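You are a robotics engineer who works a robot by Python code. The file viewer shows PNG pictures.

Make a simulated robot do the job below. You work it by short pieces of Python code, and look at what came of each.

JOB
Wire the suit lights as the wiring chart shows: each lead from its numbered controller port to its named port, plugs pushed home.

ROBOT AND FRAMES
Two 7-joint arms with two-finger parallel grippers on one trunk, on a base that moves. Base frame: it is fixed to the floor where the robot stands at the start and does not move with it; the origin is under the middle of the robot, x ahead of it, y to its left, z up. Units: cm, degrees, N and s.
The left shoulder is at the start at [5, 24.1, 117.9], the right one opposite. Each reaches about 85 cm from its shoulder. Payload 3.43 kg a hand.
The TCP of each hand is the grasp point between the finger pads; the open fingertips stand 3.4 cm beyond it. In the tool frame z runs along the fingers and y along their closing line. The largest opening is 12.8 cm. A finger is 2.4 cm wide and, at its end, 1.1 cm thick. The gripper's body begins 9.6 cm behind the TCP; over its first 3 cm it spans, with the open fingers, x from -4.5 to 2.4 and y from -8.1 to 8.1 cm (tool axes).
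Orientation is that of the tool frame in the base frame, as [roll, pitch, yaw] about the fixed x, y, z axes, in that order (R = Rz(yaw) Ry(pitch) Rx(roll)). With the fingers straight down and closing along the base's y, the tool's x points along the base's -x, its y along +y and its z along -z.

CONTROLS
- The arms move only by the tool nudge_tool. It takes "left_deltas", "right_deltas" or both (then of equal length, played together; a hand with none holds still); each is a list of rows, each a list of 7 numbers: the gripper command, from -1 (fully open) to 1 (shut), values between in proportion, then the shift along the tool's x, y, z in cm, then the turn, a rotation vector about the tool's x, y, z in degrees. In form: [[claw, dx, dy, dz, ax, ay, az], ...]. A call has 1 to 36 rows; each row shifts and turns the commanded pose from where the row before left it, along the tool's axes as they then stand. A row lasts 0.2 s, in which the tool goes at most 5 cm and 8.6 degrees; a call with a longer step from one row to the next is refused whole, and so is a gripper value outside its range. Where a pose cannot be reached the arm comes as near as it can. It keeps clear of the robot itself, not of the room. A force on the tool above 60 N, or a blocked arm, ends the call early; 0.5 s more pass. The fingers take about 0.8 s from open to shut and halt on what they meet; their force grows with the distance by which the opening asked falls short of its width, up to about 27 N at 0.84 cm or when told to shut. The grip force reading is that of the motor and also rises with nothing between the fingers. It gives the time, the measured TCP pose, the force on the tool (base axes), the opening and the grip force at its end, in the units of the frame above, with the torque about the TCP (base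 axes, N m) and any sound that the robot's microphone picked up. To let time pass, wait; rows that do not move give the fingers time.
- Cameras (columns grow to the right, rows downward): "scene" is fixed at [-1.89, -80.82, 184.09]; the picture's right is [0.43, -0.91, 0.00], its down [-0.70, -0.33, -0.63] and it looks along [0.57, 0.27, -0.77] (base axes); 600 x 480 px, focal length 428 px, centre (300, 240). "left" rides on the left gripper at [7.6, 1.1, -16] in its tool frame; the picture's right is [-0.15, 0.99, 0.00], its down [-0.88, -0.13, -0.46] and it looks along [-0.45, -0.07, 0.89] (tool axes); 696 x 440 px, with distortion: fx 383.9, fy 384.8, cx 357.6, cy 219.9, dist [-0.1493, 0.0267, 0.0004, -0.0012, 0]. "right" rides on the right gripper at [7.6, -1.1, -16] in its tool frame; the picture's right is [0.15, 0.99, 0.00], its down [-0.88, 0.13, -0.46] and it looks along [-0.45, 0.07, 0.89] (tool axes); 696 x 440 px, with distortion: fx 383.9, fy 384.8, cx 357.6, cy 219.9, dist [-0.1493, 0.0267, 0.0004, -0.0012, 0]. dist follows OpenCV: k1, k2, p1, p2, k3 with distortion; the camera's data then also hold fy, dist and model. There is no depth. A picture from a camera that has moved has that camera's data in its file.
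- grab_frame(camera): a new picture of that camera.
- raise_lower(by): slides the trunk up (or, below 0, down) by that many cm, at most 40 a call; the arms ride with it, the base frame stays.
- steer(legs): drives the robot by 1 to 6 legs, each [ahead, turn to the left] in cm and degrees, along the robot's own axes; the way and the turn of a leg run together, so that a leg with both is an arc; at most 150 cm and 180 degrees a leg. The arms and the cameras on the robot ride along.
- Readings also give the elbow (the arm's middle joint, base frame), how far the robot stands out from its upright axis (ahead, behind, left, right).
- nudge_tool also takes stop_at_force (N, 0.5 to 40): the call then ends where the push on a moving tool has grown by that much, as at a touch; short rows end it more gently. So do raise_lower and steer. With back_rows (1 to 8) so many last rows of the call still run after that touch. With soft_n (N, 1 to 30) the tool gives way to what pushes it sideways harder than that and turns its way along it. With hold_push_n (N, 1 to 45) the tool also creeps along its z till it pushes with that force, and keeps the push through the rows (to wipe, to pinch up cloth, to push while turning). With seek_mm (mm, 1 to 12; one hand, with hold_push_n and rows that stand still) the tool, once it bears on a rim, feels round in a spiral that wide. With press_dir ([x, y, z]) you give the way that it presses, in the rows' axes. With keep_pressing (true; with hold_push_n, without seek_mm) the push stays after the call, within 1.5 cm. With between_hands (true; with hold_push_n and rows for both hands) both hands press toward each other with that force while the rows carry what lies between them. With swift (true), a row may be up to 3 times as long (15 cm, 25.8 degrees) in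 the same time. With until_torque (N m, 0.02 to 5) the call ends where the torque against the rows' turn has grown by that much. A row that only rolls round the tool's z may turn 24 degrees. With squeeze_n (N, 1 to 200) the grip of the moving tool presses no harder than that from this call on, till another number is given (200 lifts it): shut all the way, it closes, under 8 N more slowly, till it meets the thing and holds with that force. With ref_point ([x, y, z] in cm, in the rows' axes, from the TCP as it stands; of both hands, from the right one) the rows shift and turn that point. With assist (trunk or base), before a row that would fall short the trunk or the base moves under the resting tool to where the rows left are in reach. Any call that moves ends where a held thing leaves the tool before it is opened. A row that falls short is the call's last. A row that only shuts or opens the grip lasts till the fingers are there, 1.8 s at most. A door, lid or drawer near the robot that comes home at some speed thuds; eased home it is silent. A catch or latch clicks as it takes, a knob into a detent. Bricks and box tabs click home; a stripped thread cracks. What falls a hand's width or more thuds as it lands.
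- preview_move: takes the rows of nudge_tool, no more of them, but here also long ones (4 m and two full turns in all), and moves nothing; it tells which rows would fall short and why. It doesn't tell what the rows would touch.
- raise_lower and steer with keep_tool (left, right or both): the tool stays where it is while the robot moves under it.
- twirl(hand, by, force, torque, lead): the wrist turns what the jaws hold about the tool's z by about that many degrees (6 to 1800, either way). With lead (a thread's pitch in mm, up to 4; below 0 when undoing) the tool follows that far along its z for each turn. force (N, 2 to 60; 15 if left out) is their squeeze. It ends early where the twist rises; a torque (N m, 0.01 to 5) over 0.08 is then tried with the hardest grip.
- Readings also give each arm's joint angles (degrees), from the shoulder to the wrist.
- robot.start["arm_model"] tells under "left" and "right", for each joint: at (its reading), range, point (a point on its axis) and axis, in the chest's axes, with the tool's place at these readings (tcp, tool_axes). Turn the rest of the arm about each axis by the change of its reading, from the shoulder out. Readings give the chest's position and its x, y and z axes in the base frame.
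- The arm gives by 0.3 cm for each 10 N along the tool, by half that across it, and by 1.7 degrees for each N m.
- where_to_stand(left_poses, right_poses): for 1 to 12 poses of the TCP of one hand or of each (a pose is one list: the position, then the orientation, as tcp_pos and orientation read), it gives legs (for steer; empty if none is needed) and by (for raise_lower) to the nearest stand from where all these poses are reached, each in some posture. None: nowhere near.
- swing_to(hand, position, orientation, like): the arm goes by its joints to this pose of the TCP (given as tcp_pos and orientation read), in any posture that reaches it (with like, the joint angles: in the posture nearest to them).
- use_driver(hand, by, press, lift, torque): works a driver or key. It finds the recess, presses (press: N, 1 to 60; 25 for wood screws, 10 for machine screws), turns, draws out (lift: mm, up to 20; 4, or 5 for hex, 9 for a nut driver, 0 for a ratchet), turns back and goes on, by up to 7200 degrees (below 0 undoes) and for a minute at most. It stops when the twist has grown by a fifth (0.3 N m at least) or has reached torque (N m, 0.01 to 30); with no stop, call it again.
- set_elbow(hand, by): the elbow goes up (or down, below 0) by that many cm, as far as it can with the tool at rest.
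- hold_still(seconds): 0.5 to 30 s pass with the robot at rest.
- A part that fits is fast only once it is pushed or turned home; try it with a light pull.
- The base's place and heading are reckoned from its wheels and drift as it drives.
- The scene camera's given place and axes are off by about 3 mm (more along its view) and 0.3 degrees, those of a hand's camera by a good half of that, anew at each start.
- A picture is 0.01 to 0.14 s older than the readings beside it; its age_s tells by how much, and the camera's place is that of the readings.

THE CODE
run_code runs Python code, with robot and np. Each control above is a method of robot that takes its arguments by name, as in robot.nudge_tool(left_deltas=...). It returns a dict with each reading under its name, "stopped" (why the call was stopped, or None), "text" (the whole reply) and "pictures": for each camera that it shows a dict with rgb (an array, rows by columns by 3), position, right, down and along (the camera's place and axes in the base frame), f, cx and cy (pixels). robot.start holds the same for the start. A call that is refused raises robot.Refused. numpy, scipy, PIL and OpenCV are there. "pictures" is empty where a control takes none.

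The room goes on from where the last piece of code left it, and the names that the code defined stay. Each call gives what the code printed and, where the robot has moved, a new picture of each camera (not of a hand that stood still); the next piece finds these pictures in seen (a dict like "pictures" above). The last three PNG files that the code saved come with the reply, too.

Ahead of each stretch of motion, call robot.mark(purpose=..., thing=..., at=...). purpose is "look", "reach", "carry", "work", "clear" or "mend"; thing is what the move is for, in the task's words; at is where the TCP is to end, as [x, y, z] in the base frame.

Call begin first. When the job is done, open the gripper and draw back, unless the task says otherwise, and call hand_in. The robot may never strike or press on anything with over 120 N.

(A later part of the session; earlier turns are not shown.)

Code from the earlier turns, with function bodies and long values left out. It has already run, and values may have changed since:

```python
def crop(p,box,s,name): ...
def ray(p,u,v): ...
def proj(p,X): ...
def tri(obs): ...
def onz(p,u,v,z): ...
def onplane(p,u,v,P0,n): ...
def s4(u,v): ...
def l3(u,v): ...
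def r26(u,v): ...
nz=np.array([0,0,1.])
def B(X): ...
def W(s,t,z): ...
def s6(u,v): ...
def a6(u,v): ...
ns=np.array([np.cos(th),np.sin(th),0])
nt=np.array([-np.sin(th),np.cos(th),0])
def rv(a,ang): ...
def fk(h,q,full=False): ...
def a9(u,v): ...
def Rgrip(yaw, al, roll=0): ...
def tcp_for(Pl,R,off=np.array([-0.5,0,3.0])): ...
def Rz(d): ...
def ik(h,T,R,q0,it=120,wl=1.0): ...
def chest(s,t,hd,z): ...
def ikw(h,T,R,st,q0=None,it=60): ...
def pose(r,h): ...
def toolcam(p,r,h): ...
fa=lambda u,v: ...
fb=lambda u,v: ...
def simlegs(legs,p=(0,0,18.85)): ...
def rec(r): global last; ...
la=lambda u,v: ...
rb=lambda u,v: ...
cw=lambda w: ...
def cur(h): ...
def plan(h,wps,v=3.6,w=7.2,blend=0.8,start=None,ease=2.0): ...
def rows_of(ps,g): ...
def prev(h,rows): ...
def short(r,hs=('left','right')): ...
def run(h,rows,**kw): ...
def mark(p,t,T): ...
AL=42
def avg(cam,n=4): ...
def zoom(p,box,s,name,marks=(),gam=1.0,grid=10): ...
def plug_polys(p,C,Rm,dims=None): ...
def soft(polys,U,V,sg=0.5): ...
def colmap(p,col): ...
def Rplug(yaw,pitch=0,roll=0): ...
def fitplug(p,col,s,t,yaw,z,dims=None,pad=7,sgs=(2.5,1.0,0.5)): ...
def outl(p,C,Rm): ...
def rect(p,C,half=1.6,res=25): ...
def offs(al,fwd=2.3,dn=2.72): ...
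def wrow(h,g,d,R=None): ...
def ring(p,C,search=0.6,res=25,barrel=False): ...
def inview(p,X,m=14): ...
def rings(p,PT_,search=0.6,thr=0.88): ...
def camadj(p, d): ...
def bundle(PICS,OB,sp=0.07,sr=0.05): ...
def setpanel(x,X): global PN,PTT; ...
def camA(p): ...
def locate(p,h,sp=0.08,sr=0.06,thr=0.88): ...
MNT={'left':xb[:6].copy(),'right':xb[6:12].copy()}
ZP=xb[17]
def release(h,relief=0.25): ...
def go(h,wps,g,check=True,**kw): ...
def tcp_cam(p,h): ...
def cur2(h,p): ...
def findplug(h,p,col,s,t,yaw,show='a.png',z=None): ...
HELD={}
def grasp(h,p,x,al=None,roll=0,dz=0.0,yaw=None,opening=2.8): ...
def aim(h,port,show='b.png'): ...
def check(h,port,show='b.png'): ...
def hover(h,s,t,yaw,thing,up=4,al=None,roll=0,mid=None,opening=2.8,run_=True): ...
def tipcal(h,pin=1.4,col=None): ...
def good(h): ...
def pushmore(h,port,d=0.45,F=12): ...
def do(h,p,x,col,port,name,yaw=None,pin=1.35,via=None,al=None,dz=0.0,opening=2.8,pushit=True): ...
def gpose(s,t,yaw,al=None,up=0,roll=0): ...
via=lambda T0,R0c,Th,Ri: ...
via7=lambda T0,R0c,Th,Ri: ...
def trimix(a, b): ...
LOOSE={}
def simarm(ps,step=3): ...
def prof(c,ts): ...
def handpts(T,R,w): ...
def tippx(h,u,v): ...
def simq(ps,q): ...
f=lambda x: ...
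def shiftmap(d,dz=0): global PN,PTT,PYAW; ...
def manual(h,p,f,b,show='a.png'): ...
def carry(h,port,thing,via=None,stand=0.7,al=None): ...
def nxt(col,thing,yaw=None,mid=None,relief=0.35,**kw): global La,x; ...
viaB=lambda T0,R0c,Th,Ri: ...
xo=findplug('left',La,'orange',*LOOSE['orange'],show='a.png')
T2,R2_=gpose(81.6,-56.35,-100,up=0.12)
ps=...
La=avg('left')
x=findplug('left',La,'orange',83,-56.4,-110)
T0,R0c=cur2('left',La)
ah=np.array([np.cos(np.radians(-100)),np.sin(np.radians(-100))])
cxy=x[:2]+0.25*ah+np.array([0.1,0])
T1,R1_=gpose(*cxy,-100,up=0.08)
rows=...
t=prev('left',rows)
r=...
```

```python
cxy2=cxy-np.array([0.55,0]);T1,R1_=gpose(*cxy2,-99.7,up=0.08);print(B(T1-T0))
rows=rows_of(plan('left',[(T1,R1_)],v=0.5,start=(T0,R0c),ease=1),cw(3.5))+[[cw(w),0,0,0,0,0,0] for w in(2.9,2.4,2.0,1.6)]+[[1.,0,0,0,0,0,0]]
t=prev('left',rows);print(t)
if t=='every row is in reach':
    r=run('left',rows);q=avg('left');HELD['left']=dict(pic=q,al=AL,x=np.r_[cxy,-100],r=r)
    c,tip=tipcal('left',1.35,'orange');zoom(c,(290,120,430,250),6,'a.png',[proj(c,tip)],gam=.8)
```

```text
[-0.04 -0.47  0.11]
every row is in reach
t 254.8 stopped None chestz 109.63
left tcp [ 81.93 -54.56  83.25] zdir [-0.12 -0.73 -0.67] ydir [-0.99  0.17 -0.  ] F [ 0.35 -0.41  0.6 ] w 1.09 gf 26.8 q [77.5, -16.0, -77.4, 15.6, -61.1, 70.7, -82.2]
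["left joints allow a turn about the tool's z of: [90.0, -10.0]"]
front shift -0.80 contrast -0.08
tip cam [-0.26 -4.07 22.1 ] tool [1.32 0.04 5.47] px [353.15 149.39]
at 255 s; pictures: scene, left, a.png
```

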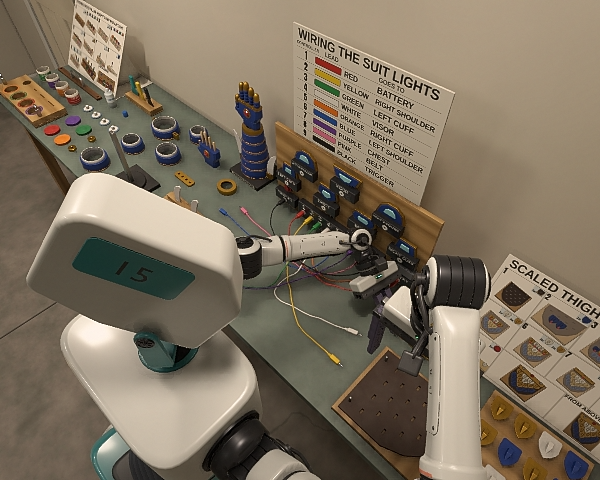

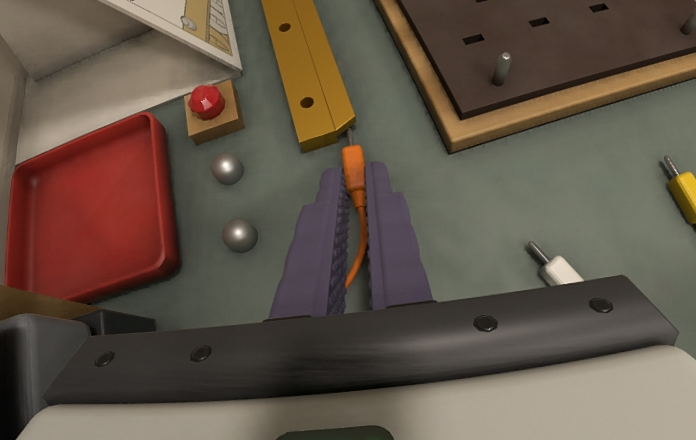

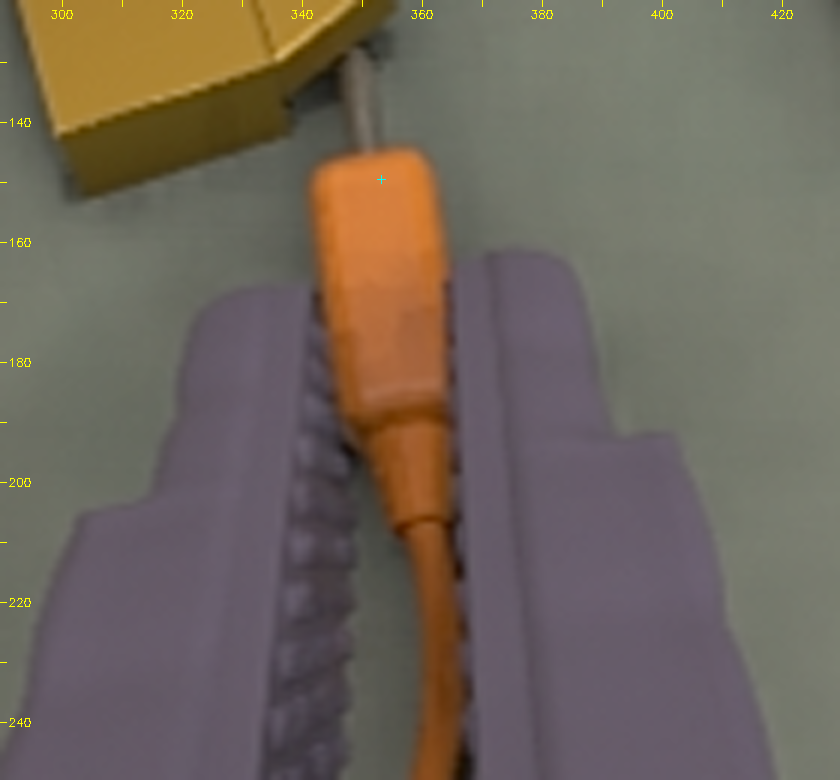

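```python
T0,R0c=cur2('left',q);T1=T0+W(-2.2,2.0,0.03)
mark('mend','orange lead, take a deeper grip',T1)
r=run('left',rows_of(plan('left',[(T1,R0c)],v=0.9,start=(T0,R0c),ease=1),1.)+[[cw(1.75),0,0,0,0,0,0]])
La=avg('left');X=B(onz(camadj(La,MNT['left']),353,168,ZP));x=findplug('left',La,'orange',X[0],X[1],-100)
```

```text
t 256.5 stopped None chestz 109.63
left tcp [ 79.82 -52.44  83.25] zdir [-0.12 -0.73 -0.67] ydir [-0.99  0.16 -0.  ] F [ 0.98 -0.09 -0.2 ] w 1.75 gf 0.0 q [75.0, -1.5, -80.0, 43.2, -63.6, 64.0, -70.3]
["left joints allow a turn about the tool's z of: [100.0, -250.0]"]
orange plug at [  78.44  -55.85 -130.75]
at 257 s; pictures: scene, left, a.png
```

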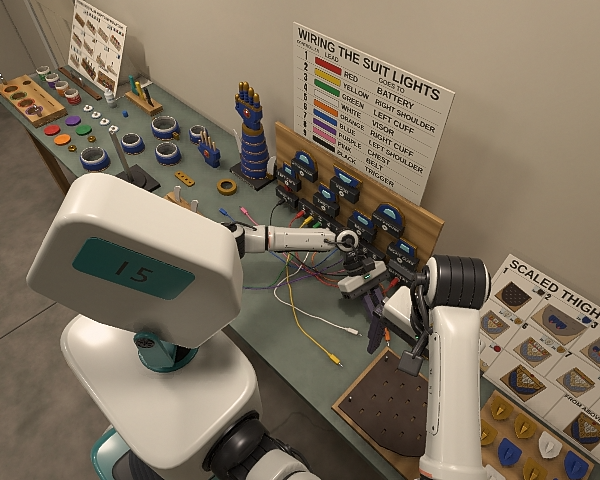

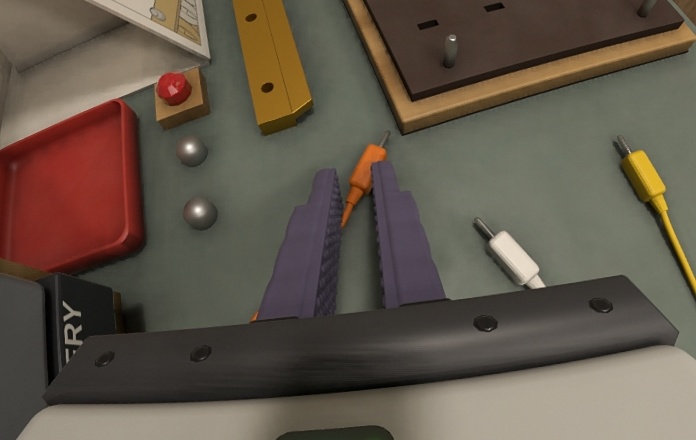

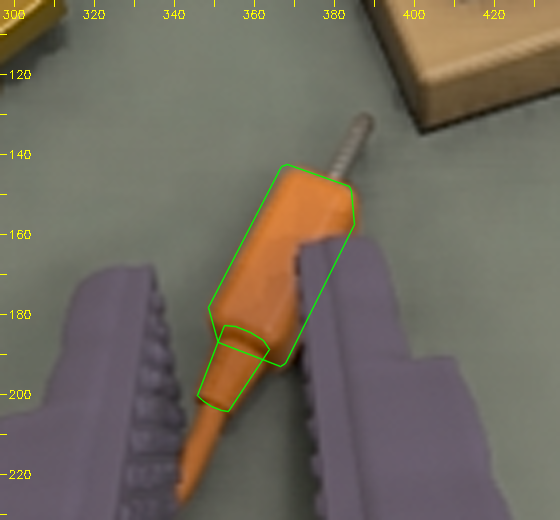

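```python
yw=-108;ah=np.array([np.cos(np.radians(yw)),np.sin(np.radians(yw))])
cxy=x[:2]+0.4*ah+np.array([0.1,0]);T0,R0c=cur2('left',La);T1,R1_=gpose(*cxy,yw,up=0.05);hp=handpts(T1,R1_,2.8);print(B(T1-T0),hp[16:24,0].max(),hp[24:,0].max())
rows=[[cw(3.0),0,0,0,0,0,0]]+rows_of(plan('left',[(T1,R1_)],v=0.5,w=2.5,start=(T0,R0c),ease=1),cw(3.0))
t=prev('left',rows);print(t)
if t=='every row is in reach':
    r=run('left',rows,stop_at_force=6);La=avg('left');x=findplug('left',La,'orange',*x)
```

```text
[-0.62 -1.45  0.02] 88.79439650341394 90.51000441547482
every row is in reach
t 258.6 stopped None chestz 109.63
left tcp [ 79.12 -53.82  83.4 ] zdir [-0.23 -0.71 -0.67] ydir [-0.95  0.31  0.  ] F [0.15 1.11 0.9 ] w 2.98 gf 0.1 q [76.9, -14.1, -77.3, 19.4, -60.4, 76.2, -86.6]
["left joints allow a turn about the tool's z of: [80.0, -260.0]"]
orange plug at [  78.05  -56.01 -147.17]
at 259 s; pictures: scene, left, a.png
```

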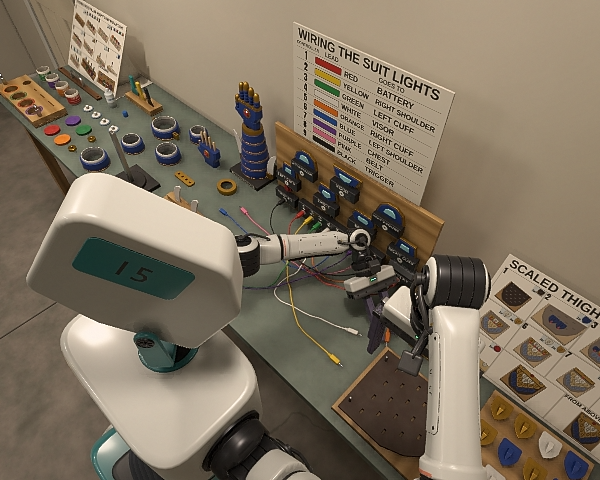

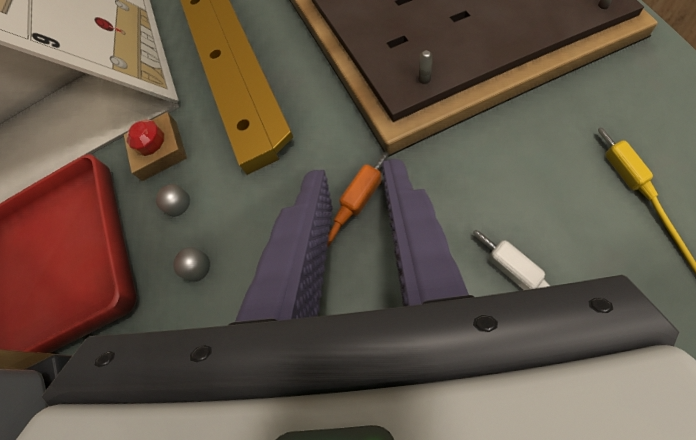

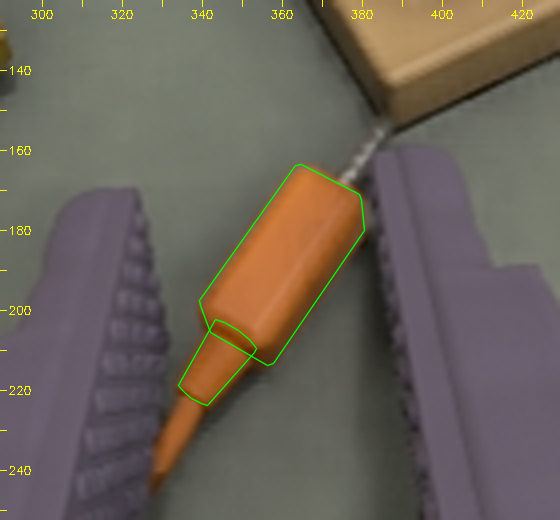

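```python
c=camadj(La,MNT['left']);print('board corner',B(onz(c,389.5,154,80)),'edge',B(onz(c,480,118,80)),'bar',B(onz(c,250,175,80)),B(onz(c,278,162,80)),'pin tip',B(onz(c,386,154,ZP)))
Rr=avg('right',2);crop(Rr,(360,150,640,330),4,'a.png');crop(avg('scene',2),(280,210,430,360),6,'b.png')
```

```text
board corner [ 75.54 -57.57  80.  ] edge [ 69.49 -57.36  80.  ] bar [ 83.64 -60.19  80.  ] [ 81.77 -60.21  80.  ] pin tip [ 75.85 -57.36  80.56]
at 259 s; pictures: a.png, b.png
```

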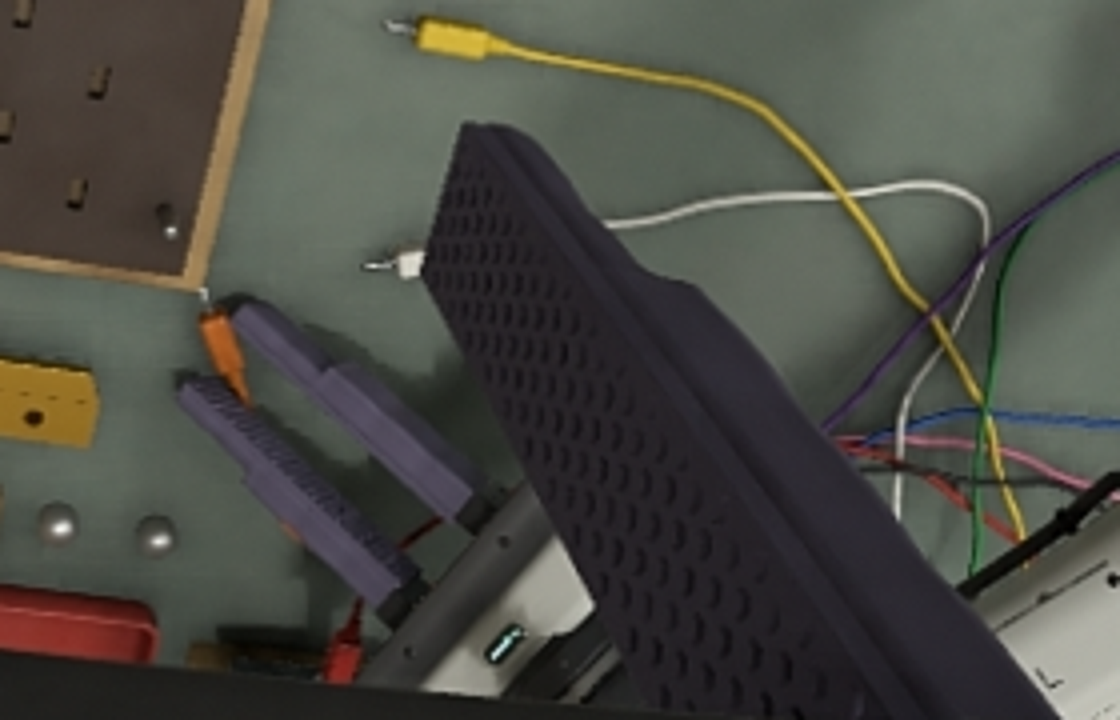

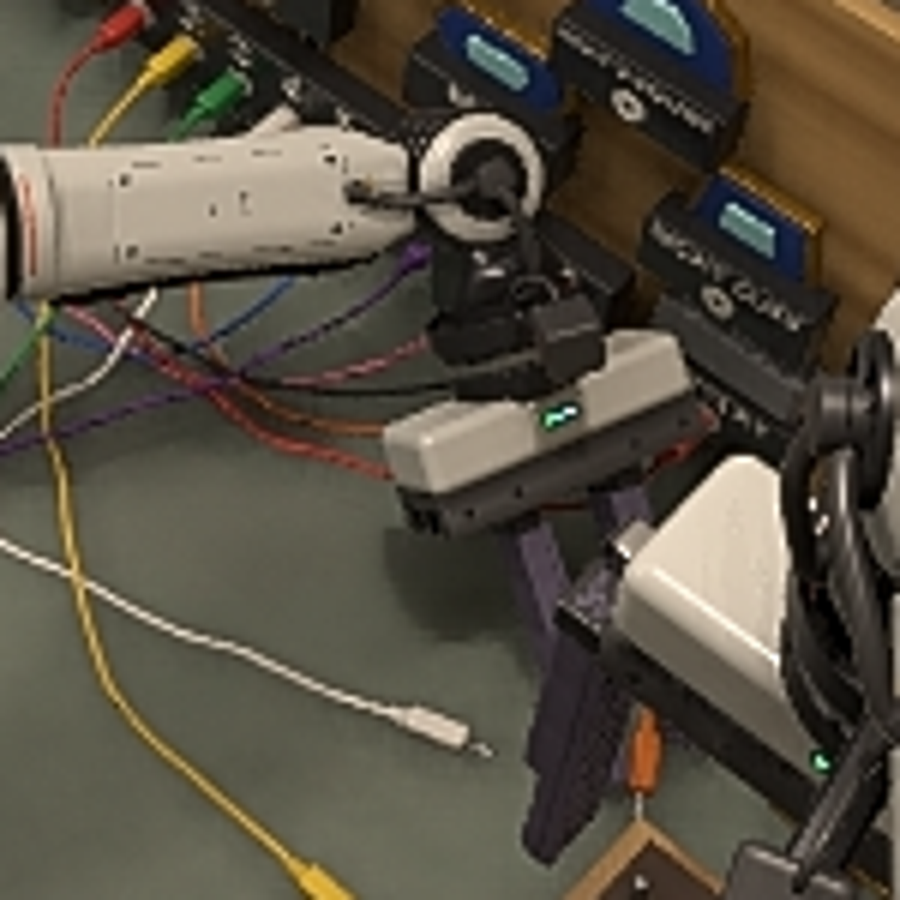

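```python
T0,R0c=cur('left');a3=np.cross(nz,R0c[:,1]);print(B(a3))
rows=[wrow('left',cw(3.0),a3*0.32-nz*0.08)]+[[cw(w),0,0,0,0,0,0] for w in(2.6,2.2,1.8,1.4)]+[[1.,0,0,0,0,0,0]]
t=prev('left',rows);print(t)
if t=='every row is in reach':
    r=run('left',rows);q=avg('left');c=camadj(q,MNT['left']);X=B(onz(c,355,180,ZP));HELD['left']=dict(pic=q,al=AL,x=np.r_[X[:2],-108],r=r)
    c,tip=tipcal('left',1.35,'orange');zoom(c,(290,120,430,250),6,'a.png',[proj(c,tip)],gam=.8)
```

```text
[-0.31 -0.95  0.  ]
every row is in reach
t 261.2 stopped None chestz 109.63
left tcp [ 79.05 -54.34  83.19] zdir [-0.24 -0.71 -0.67] ydir [-0.95  0.31  0.  ] F [-0.03 -0.22 -0.2 ] w 1.09 gf 24.9 q [77.0, -15.3, -77.3, 17.6, -60.4, 76.4, -87.2]
["left joints allow a turn about the tool's z of: [80.0, -260.0]"]
front shift 0.58 contrast 0.99
tip cam [-0.38 -5.16 22.46] tool [2.14 0.04 6.29] px [351.14 132.12]
at 261 s; pictures: scene, left, a.png
```

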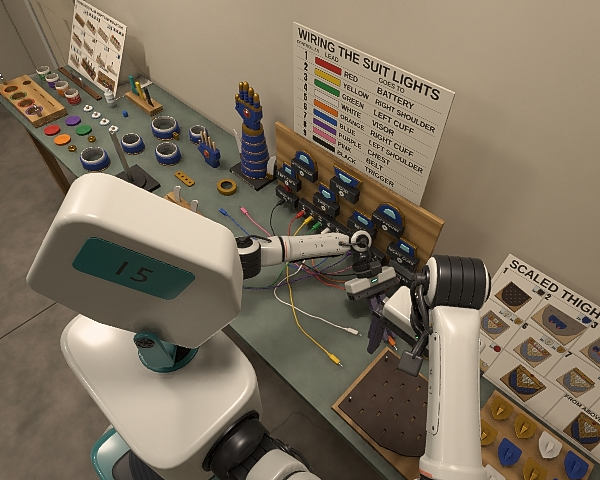

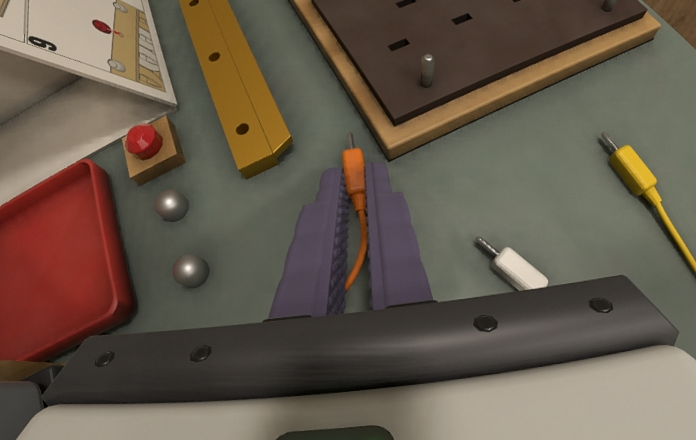

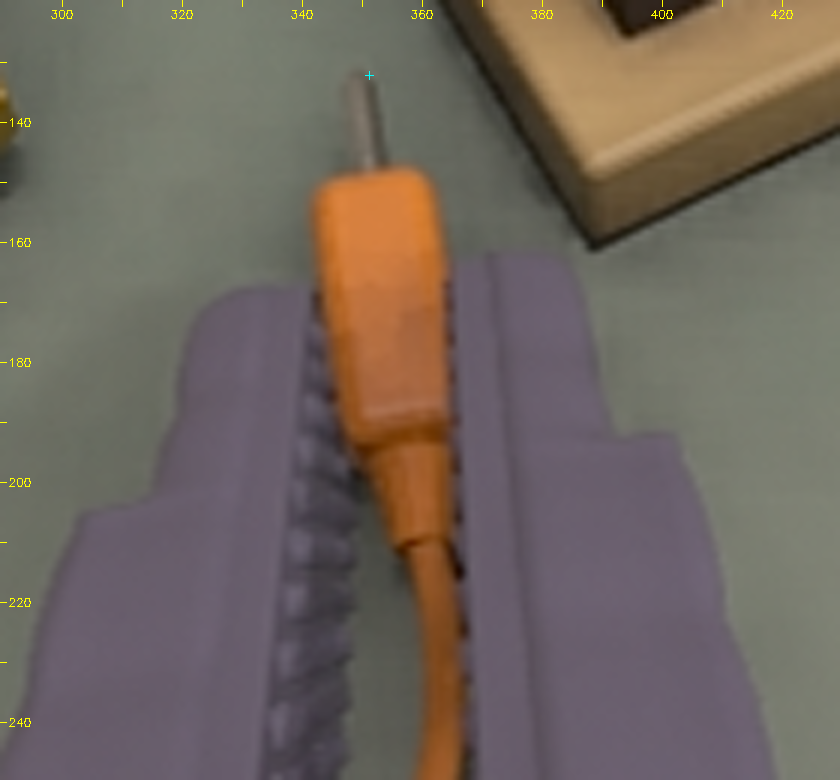

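```python
tippx('left',349.6,131.3)
viaO=lambda T0,R0c,Th,Ri:[(T0+nz*6+nt*1.5-ns*0.5,R0c,2.0),(Th-PN*4.5+nz*1.0,Ri)]
carry('left','RCUFF','orange lead to RIGHT CUFF',viaO,stand=0.8)
Rr=avg('right',2);crop(Rr,(400,220,560,330),6,'a.png')
```

```text
tip cam [-0.47 -5.22 22.49] tool [ 2.19 -0.04  6.34]
t 266.5 stopped None chestz 109.61
left tcp [ 85.22 -46.86  95.32] zdir [ 0.74  0.02 -0.67] ydir [ 0.03 -1.    0.  ] F [-0.32  0.95 -0.1 ] w 1.08 gf 25.1 q [100.0, -4.9, -99.5, 76.8, -126.5, 77.0, 88.9]
["left joints allow a turn about the tool's z of: [270.0, -100.0]"]
locate ['RCUFF', 'BELT', 'RSH'] [-0.1   0.04  0.09 -0.07 -0.04 -0.05] rms px 0.24
port-tip [ 0.71 -0.16 -0.12]
at 266 s; pictures: scene, left, b.png, a.png
```

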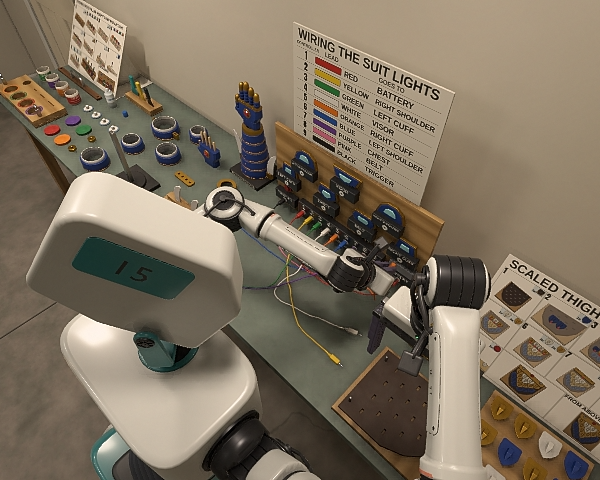

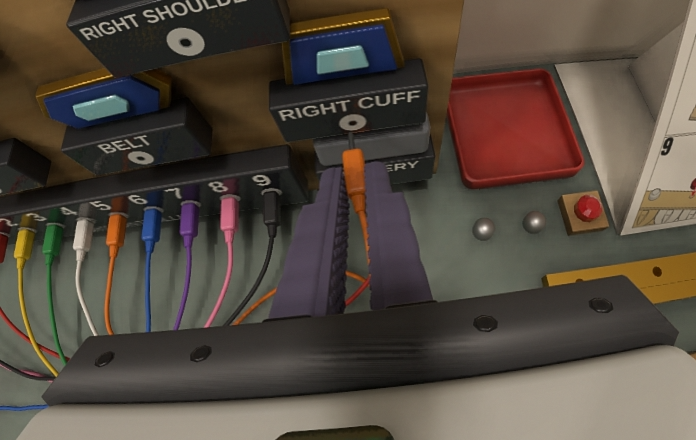

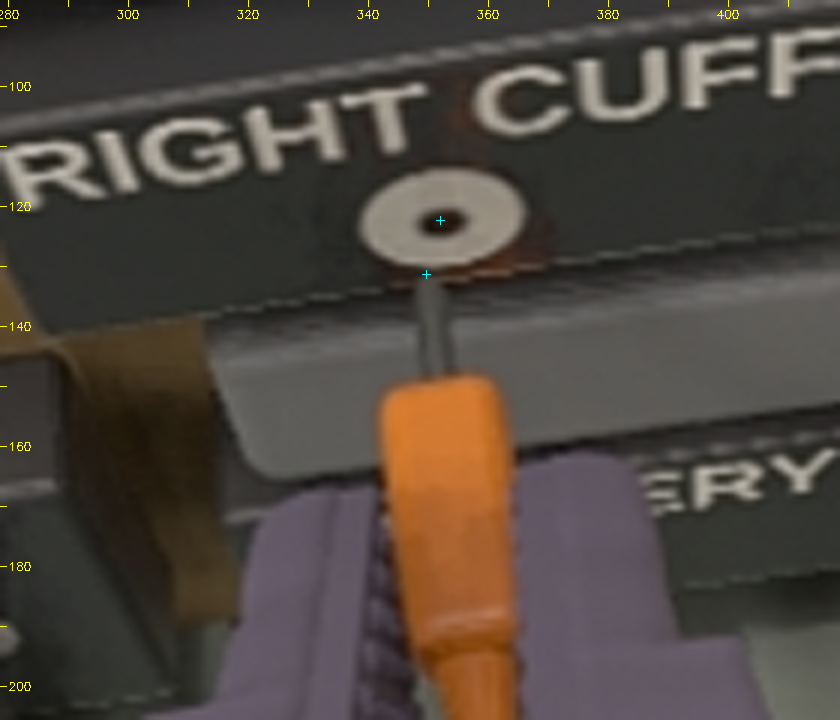

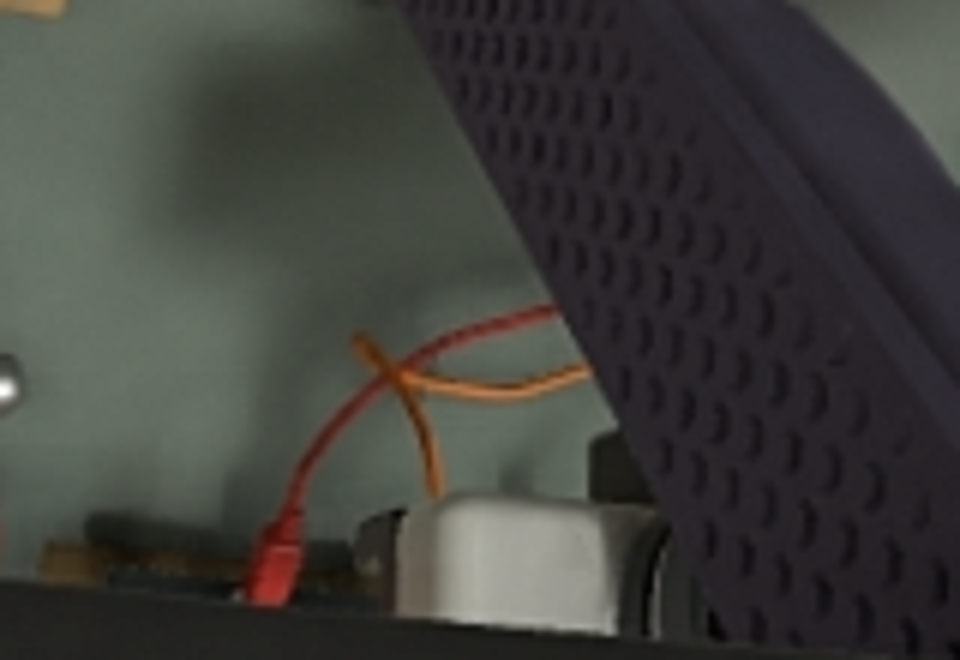

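```python
H=HELD['left'];e=H['e'];ax=e@PN;lat=e-ax*PN
mark('work','orange lead into RIGHT CUFF',cur('left')[0]+e+1.35*PN)
r=run('left',[wrow('left',1,lat+0.3*PN)]+[wrow('left',1,(ax+0.6-0.3)/8*PN)]*8,stop_at_force=5);H['snap']=False
check('left','RCUFF')
if H['depth']>0.35:
    d=1.35-H['depth']+0.65;n=int(np.ceil(d/0.14));r=run('left',[wrow('left',1,d/n*PN)]*n,stop_at_force=16);H['snap']='snap' in r['text'];print(check('left','RCUFF','c.png'))
```

```text
t 268.5 stopped None chestz 109.61
left tcp [ 86.34 -47.09  95.17] zdir [ 0.74  0.02 -0.67] ydir [ 0.03 -1.    0.  ] F [-2.86  1.24  1.2 ] w 1.08 gf 25.0 q [99.5, -5.9, -99.5, 73.5, -126.4, 75.7, 87.1]
["left joints allow a turn about the tool's z of: [260.0, -110.0]"]
locate ['RCUFF', 'BELT', 'RSH'] [-0.05  0.03  0.04 -0.07 -0.05 -0.04] rms px 0.22
port-tip [-0.35  0.03 -0.07]
depth 0.35 of 1.35 snap False
t 271.3 stopped None chestz 109.68
left tcp [ 87.34 -46.99  95.36] zdir [ 0.74  0.03 -0.68] ydir [ 0.03 -1.   -0.  ] F [-16.36   1.81   3.7 ] w 1.08 gf 24.9 q [99.0, -7.0, -99.1, 69.4, -125.3, 74.6, 84.0]
["left joints allow a turn about the tool's z of: [260.0, -110.0]", 'heard: snap']
locate ['BELT', 'RSH'] [-0.04  0.18 -0.11 -0.05  0.01 -0.05] rms px 0.13
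port-tip [-1.3   0.08 -0.15]
depth 1.30 of 1.35 snap True
True
at 271 s; pictures: scene, left, b.png, c.png
```

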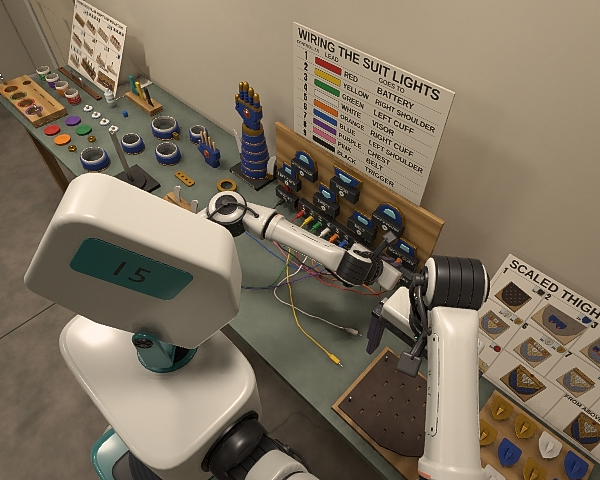

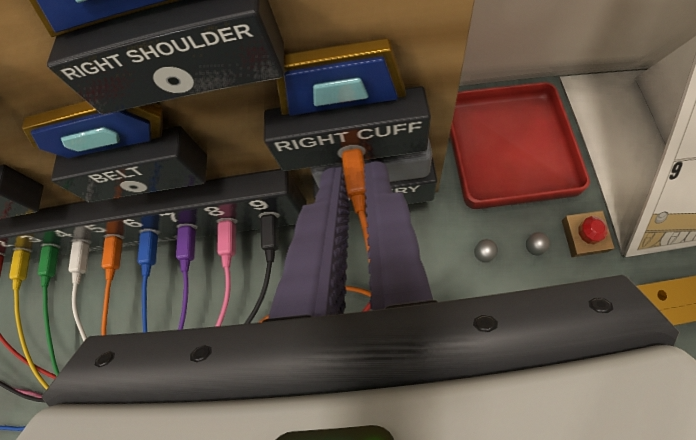

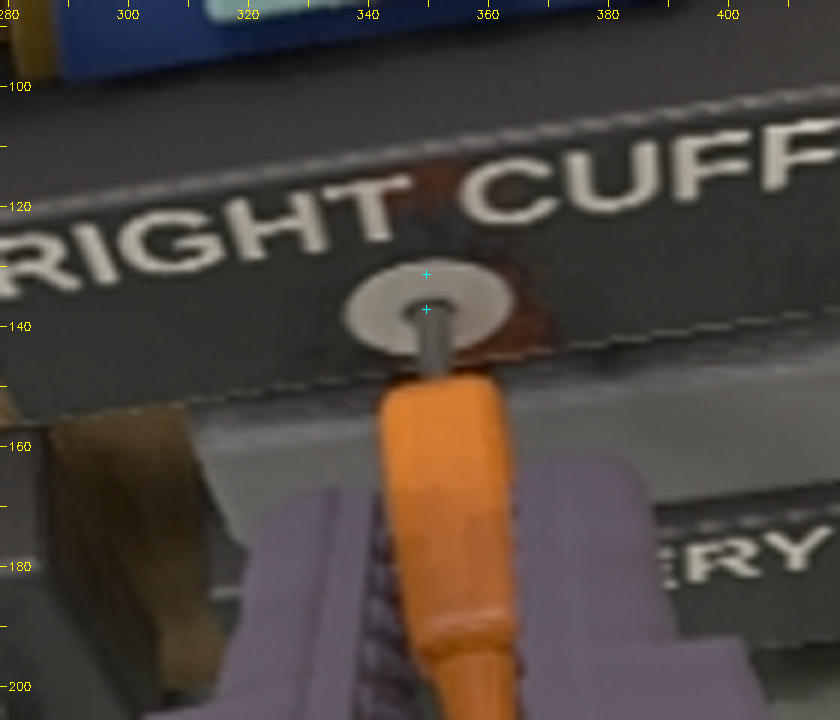

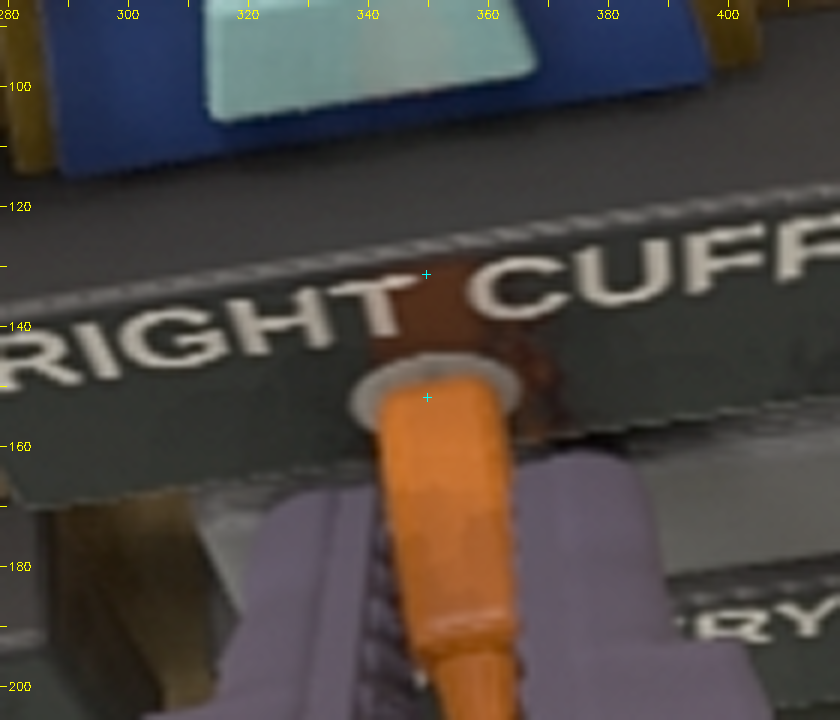

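```python
print(LOOSE)
mid=[gpose(80,-36,5,up=19),gpose(78,-10,55,up=13)]
nxt('pink','pink lead, BELT plug',mid=mid,relief=0.4)
```

```text
{'orange': array([  83.74,  -56.19, -136.7 ]), 'white': array([ 72.79, -48.67, -70.59]), 'red': array([ 69.77, -52.49, -84.78]), 'yellow': array([ 63.7 , -50.63, -88.76]), 'pink': array([79.87,  5.93, 86.28]), 'blue': array([74.56, 10.16, 92.29]), 'green': array([57.38, -0.93, 73.3 ]), 'purple': array([ 53.84,  -4.27, 107.87])}
every row is in reach
t 272.2 stopped None chestz 109.69
left tcp [ 87.47 -46.95  95.1 ] zdir [ 0.74  0.03 -0.67] ydir [ 0.03 -1.   -0.  ] F [-0.15 -1.42  0.3 ] w 2.29 gf 0.1 q [98.8, -6.8, -99.7, 69.8, -126.3, 74.2, 84.8]
["left joints allow a turn about the tool's z of: [260.0, -110.0]"]
t 276.7 stopped None chestz 109.74
left tcp [79.85  3.45 87.22] zdir [ 0.05  0.74 -0.67] ydir [ 1.   -0.07 -0.  ] F [ 0.13 -0.38 -0.7 ] w 2.75 gf 0.0 q [98.6, 33.6, -117.2, 76.8, -116.3, 98.9, 127.0]
["left joints allow a turn about the tool's z of: [300.0, -50.0]"]
pink plug at [80.16  5.85 83.01]
at 277 s; pictures: scene, left, a.png
```

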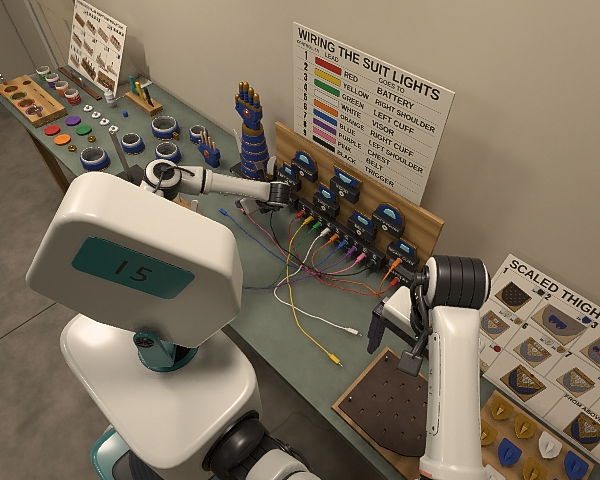

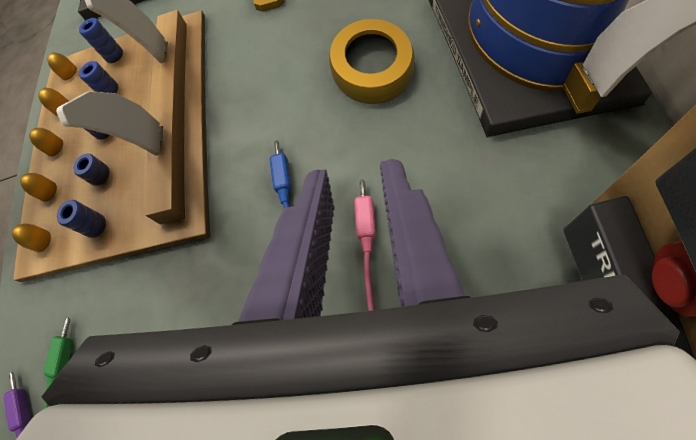

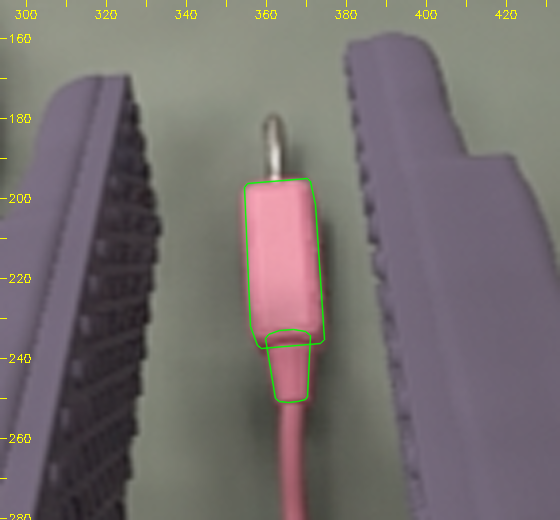

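```python
LOOSE['blue']=findplug('left',La,'blue',*LOOSE['blue'],show=None)
viaP=lambda T0,R0c,Th,Ri:[(T0+nz*6-nt*2,R0c,2.5),(W(77.5,-17,94),Rgrip(35,AL),3.0),(Th-PN*5+nz*0.8,Ri,3.0)]
ok=do('left',La,x,'pink','BELT','BELT',via=viaP,dz=0.03);print(ok)
```

```text
blue plug at [74.93 10.27 92.64]
t 278.6 stopped None chestz 109.73
left tcp [79.76  3.45 83.15] zdir [ 0.09  0.74 -0.67] ydir [ 0.99 -0.12 -0.  ] F [0.47 0.16 0.9 ] w 1.12 gf 26.9 q [94.7, 33.6, -118.4, 77.5, -119.4, 94.8, 128.6]
["left joints allow a turn about the tool's z of: [300.0, -50.0]"]
front shift 0.06 contrast 0.96
tip cam [-0.27 -4.23 22.2 ] tool [1.41 0.04 5.64] px [352.92 146.97]
t 283.1 stopped None chestz 109.64
left tcp [ 85.94 -32.78  95.36] zdir [ 0.74  0.02 -0.67] ydir [ 0.04 -1.    0.01] F [ 0.47  0.79 -0.1 ] w 1.11 gf 26.7 q [107.0, 18.3, -107.9, 97.1, -125.2, 69.0, 90.4]
["left joints allow a turn about the tool's z of: [280.0, -120.0]"]
locate ['CHEST', 'BELT', 'VISOR'] [ 0.    0.08 -0.09 -0.03  0.02 -0.08] rms px 0.14
port-tip [ 0.64 -0.1  -0.09]
t 286.6 stopped None chestz 109.57
left tcp [ 87.89 -32.8   95.3 ] zdir [ 0.74  0.03 -0.68] ydir [ 0.04 -1.    0.  ] F [-12.06   0.96   2.1 ] w 1.11 gf 26.6 q [105.7, 16.8, -107.4, 91.1, -123.8, 66.7, 86.3]
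["left joints allow a turn about the tool's z of: [270.0, -120.0]", 'heard: snap']
locate ['CHEST', 'VISOR', 'RSH'] [-0.2  -0.01  0.02 -0.02  0.05 -0.19] rms px 0.12
port-tip [-1.4   0.    0.01]
depth 1.40 of 1.35 snap True
True
at 287 s; pictures: scene, left, a.png, b.png, c.png
```

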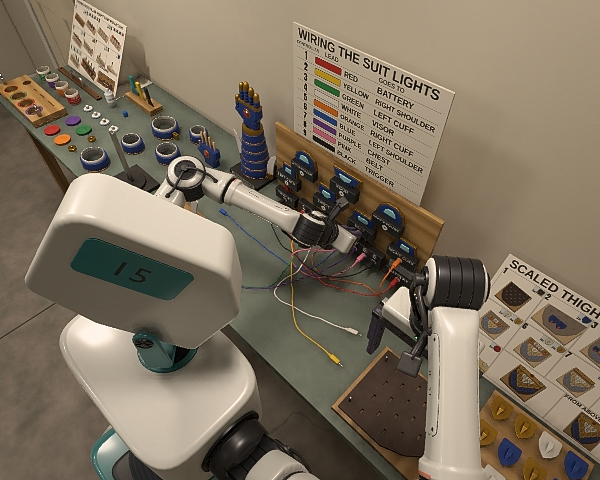

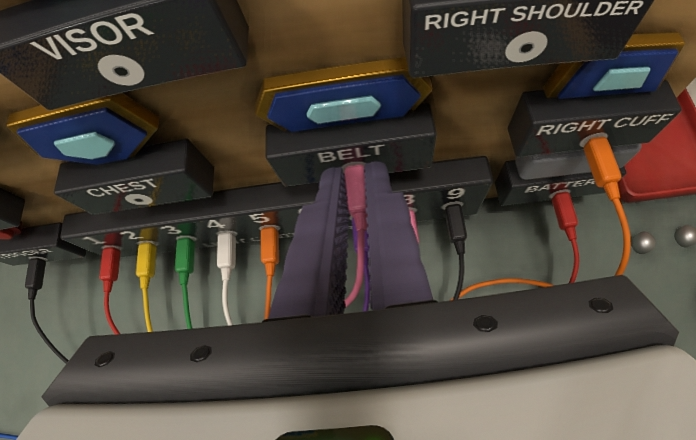

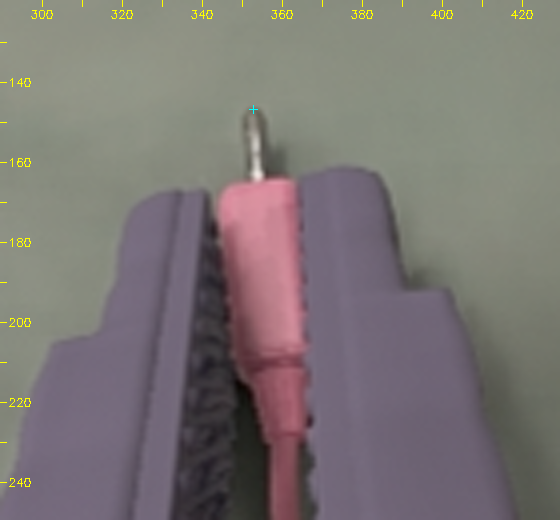

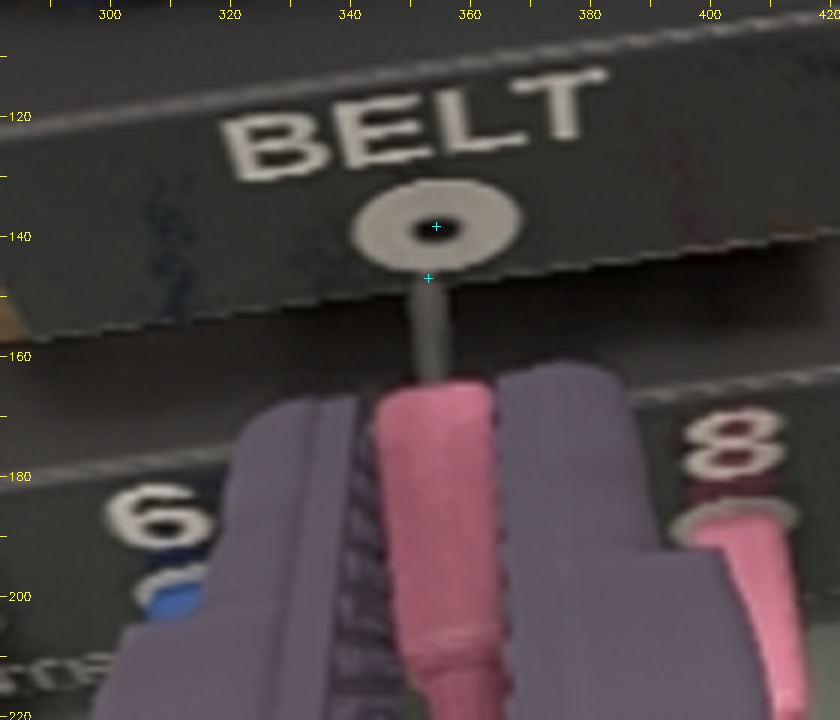

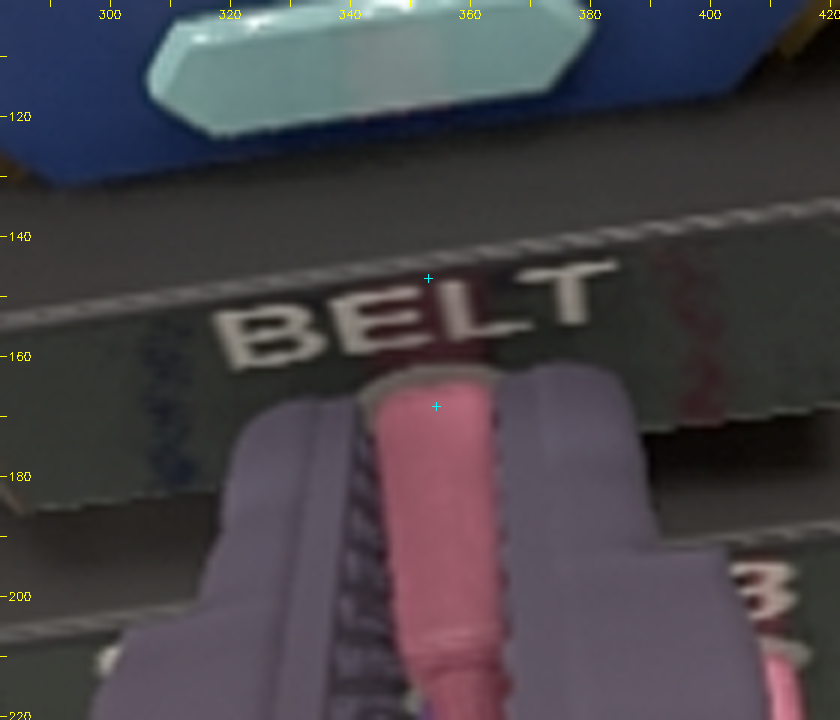

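```python
PYAW0=PYAW;keep={k:v.copy() for k,v in LOOSE.items()};shiftmap([0,-0.1,-0.2]);LOOSE.update(keep)
cp=B(np.array(last['chest position']));hd=last['robot x, y, heading'][2]+18.85
for col,ys in(('purple',(108,100,92)),('green',(73,))):
  for y in ys:
    for al in (42,):
      for zc in(109.6,118):
        T,R=gpose(*LOOSE[col][:2],y,al)
        o=[ikw('left',T,R,(cp[0],cp[1],hd,zc),sd,80) for sd in([100,30,-110,110,-110,100,150],[95,20,-120,110,75,-100,-10])]
        print(col,y,al,zc,*['%s e%.1f'%(np.round(q_).astype(int),e) for q_,e,m in o])
mid=[gpose(74,-22,35,up=17)]
for y in(108,100,92):print(y,hover('left',*LOOSE['purple'][:2],y,'',run_=False,mid=mid,up=0))
```

```text
panel yaw 1.7866141195869383 [ 91.34 -25.29  84.9 ]
purple 108 42 109.6 [ 120   18 -147  120  -76   84  172] e5.3 [ 105   33 -129  120   93 -105    9] e0.0
purple 108 42 118 [  70   40 -104  113 -112  115  172] e6.9 [  89   33 -127  112   81 -104   10] e0.0
purple 100 42 109.6 [ 106   32 -130  126  -91  104  172] e5.1 [ 106   32 -131  126   89 -104    7] e0.0
purple 100 42 118 [  70   40 -106  118 -117  115  172] e6.2 [  89   32 -129  117   76 -104    9] e0.0
purple 92 42 109.6 [  93   39 -118  131 -102  115  172] e4.9 [ 107   31 -132  131   85 -103    6] e0.0
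purple 92 42 118 [  71   40 -110  122 -121  115  172] e5.2 [  89   31 -131  122   71 -104    8] e0.0
green 73 42 109.6 [  95   49 -122  138 -124  115  163] e0.0 [ 103   45 -131  138   60 -109  -13] e0.0
green 73 42 118 [  72   49 -115  129 -142  115  159] e0.1 [  80   46 -124  129   43 -111  -15] e0.0
108 left hand would fall short: row 16, 17, 18 (row 16: joint 3, 7 at its end (1 is at the shoulder); short by 1.7 cm and 4.0 degrees; another posture of the arm reaches the last pose; with assist the robot looks for a place from which the rows are in reach)
100 left hand would fall short: row 15, 16, 17 (row 15: joint 6, 7 at its end (1 is at the shoulder); short by 1.8 cm and 4.0 degrees; another posture of the arm reaches the last pose; with assist the robot looks for a place from which the rows are in reach)
92 left hand would fall short: row 16, 17 (row 16: joint 6, 7 at its end (1 is at the shoulder); short by 3.5 cm and 7.0 degrees; another posture of the arm reaches the last pose; with assist the robot looks for a place from which the rows are in reach)
at 287 s; pictures: scene
```

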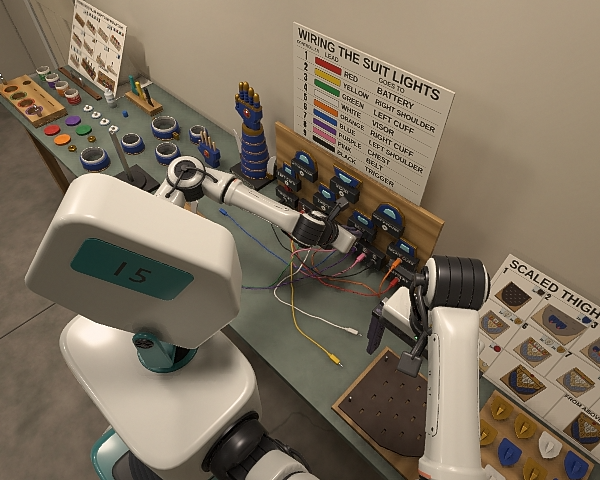

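```python
for al in(30,36,50,56,62):
    for y in(106,98):print(al,y,hover('left',*LOOSE['purple'][:2],y,'',run_=False,mid=mid,up=0,al=al)[:130])
```

```text
30 106 left hand would fall short: row 16, 17, 18, 19 (row 16: joint 3, 7 at its end (1 is at the shoulder); short by 2.7 cm and 6.0 degr
30 98 left hand would fall short: row 15, 16, 17, 18 (row 15: joint 6, 7 at its end (1 is at the shoulder); short by 3.4 cm and 7.0 degr
36 106 left hand would fall short: row 16, 17, 18 (row 16: joint 3, 7 at its end (1 is at the shoulder); short by 2.1 cm and 5.0 degrees;
36 98 left hand would fall short: row 15, 16, 17 (row 15: joint 3, 7 at its end (1 is at the shoulder); short by 1.0 cm and 4.0 degrees;
50 106 left hand would fall short: row 16, 17, 18 (row 16: joint 6, 7 at its end (1 is at the shoulder); short by 1.9 cm and 5.0 degrees;
50 98 left hand would fall short: row 16, 17 (row 16: joint 6, 7 at its end (1 is at the shoulder); short by 2.2 cm and 5.0 degrees; ano
56 106 left hand would fall short: row 17, 18 (row 17: joint 6, 7 at its end (1 is at the shoulder); short by 3.0 cm and 7.0 degrees; ano
56 98 left hand would fall short: row 17 (row 17: joint 6, 7 at its end (1 is at the shoulder); short by 1.3 cm and 3.0 degrees; another
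62 106 left hand would fall short: row 19 (row 19: joint 6, 7 at its end (1 is at the shoulder); short by 1.8 cm and 5.0 degrees; another
62 98 every row is in reach
at 287 s; pictures: scene
```

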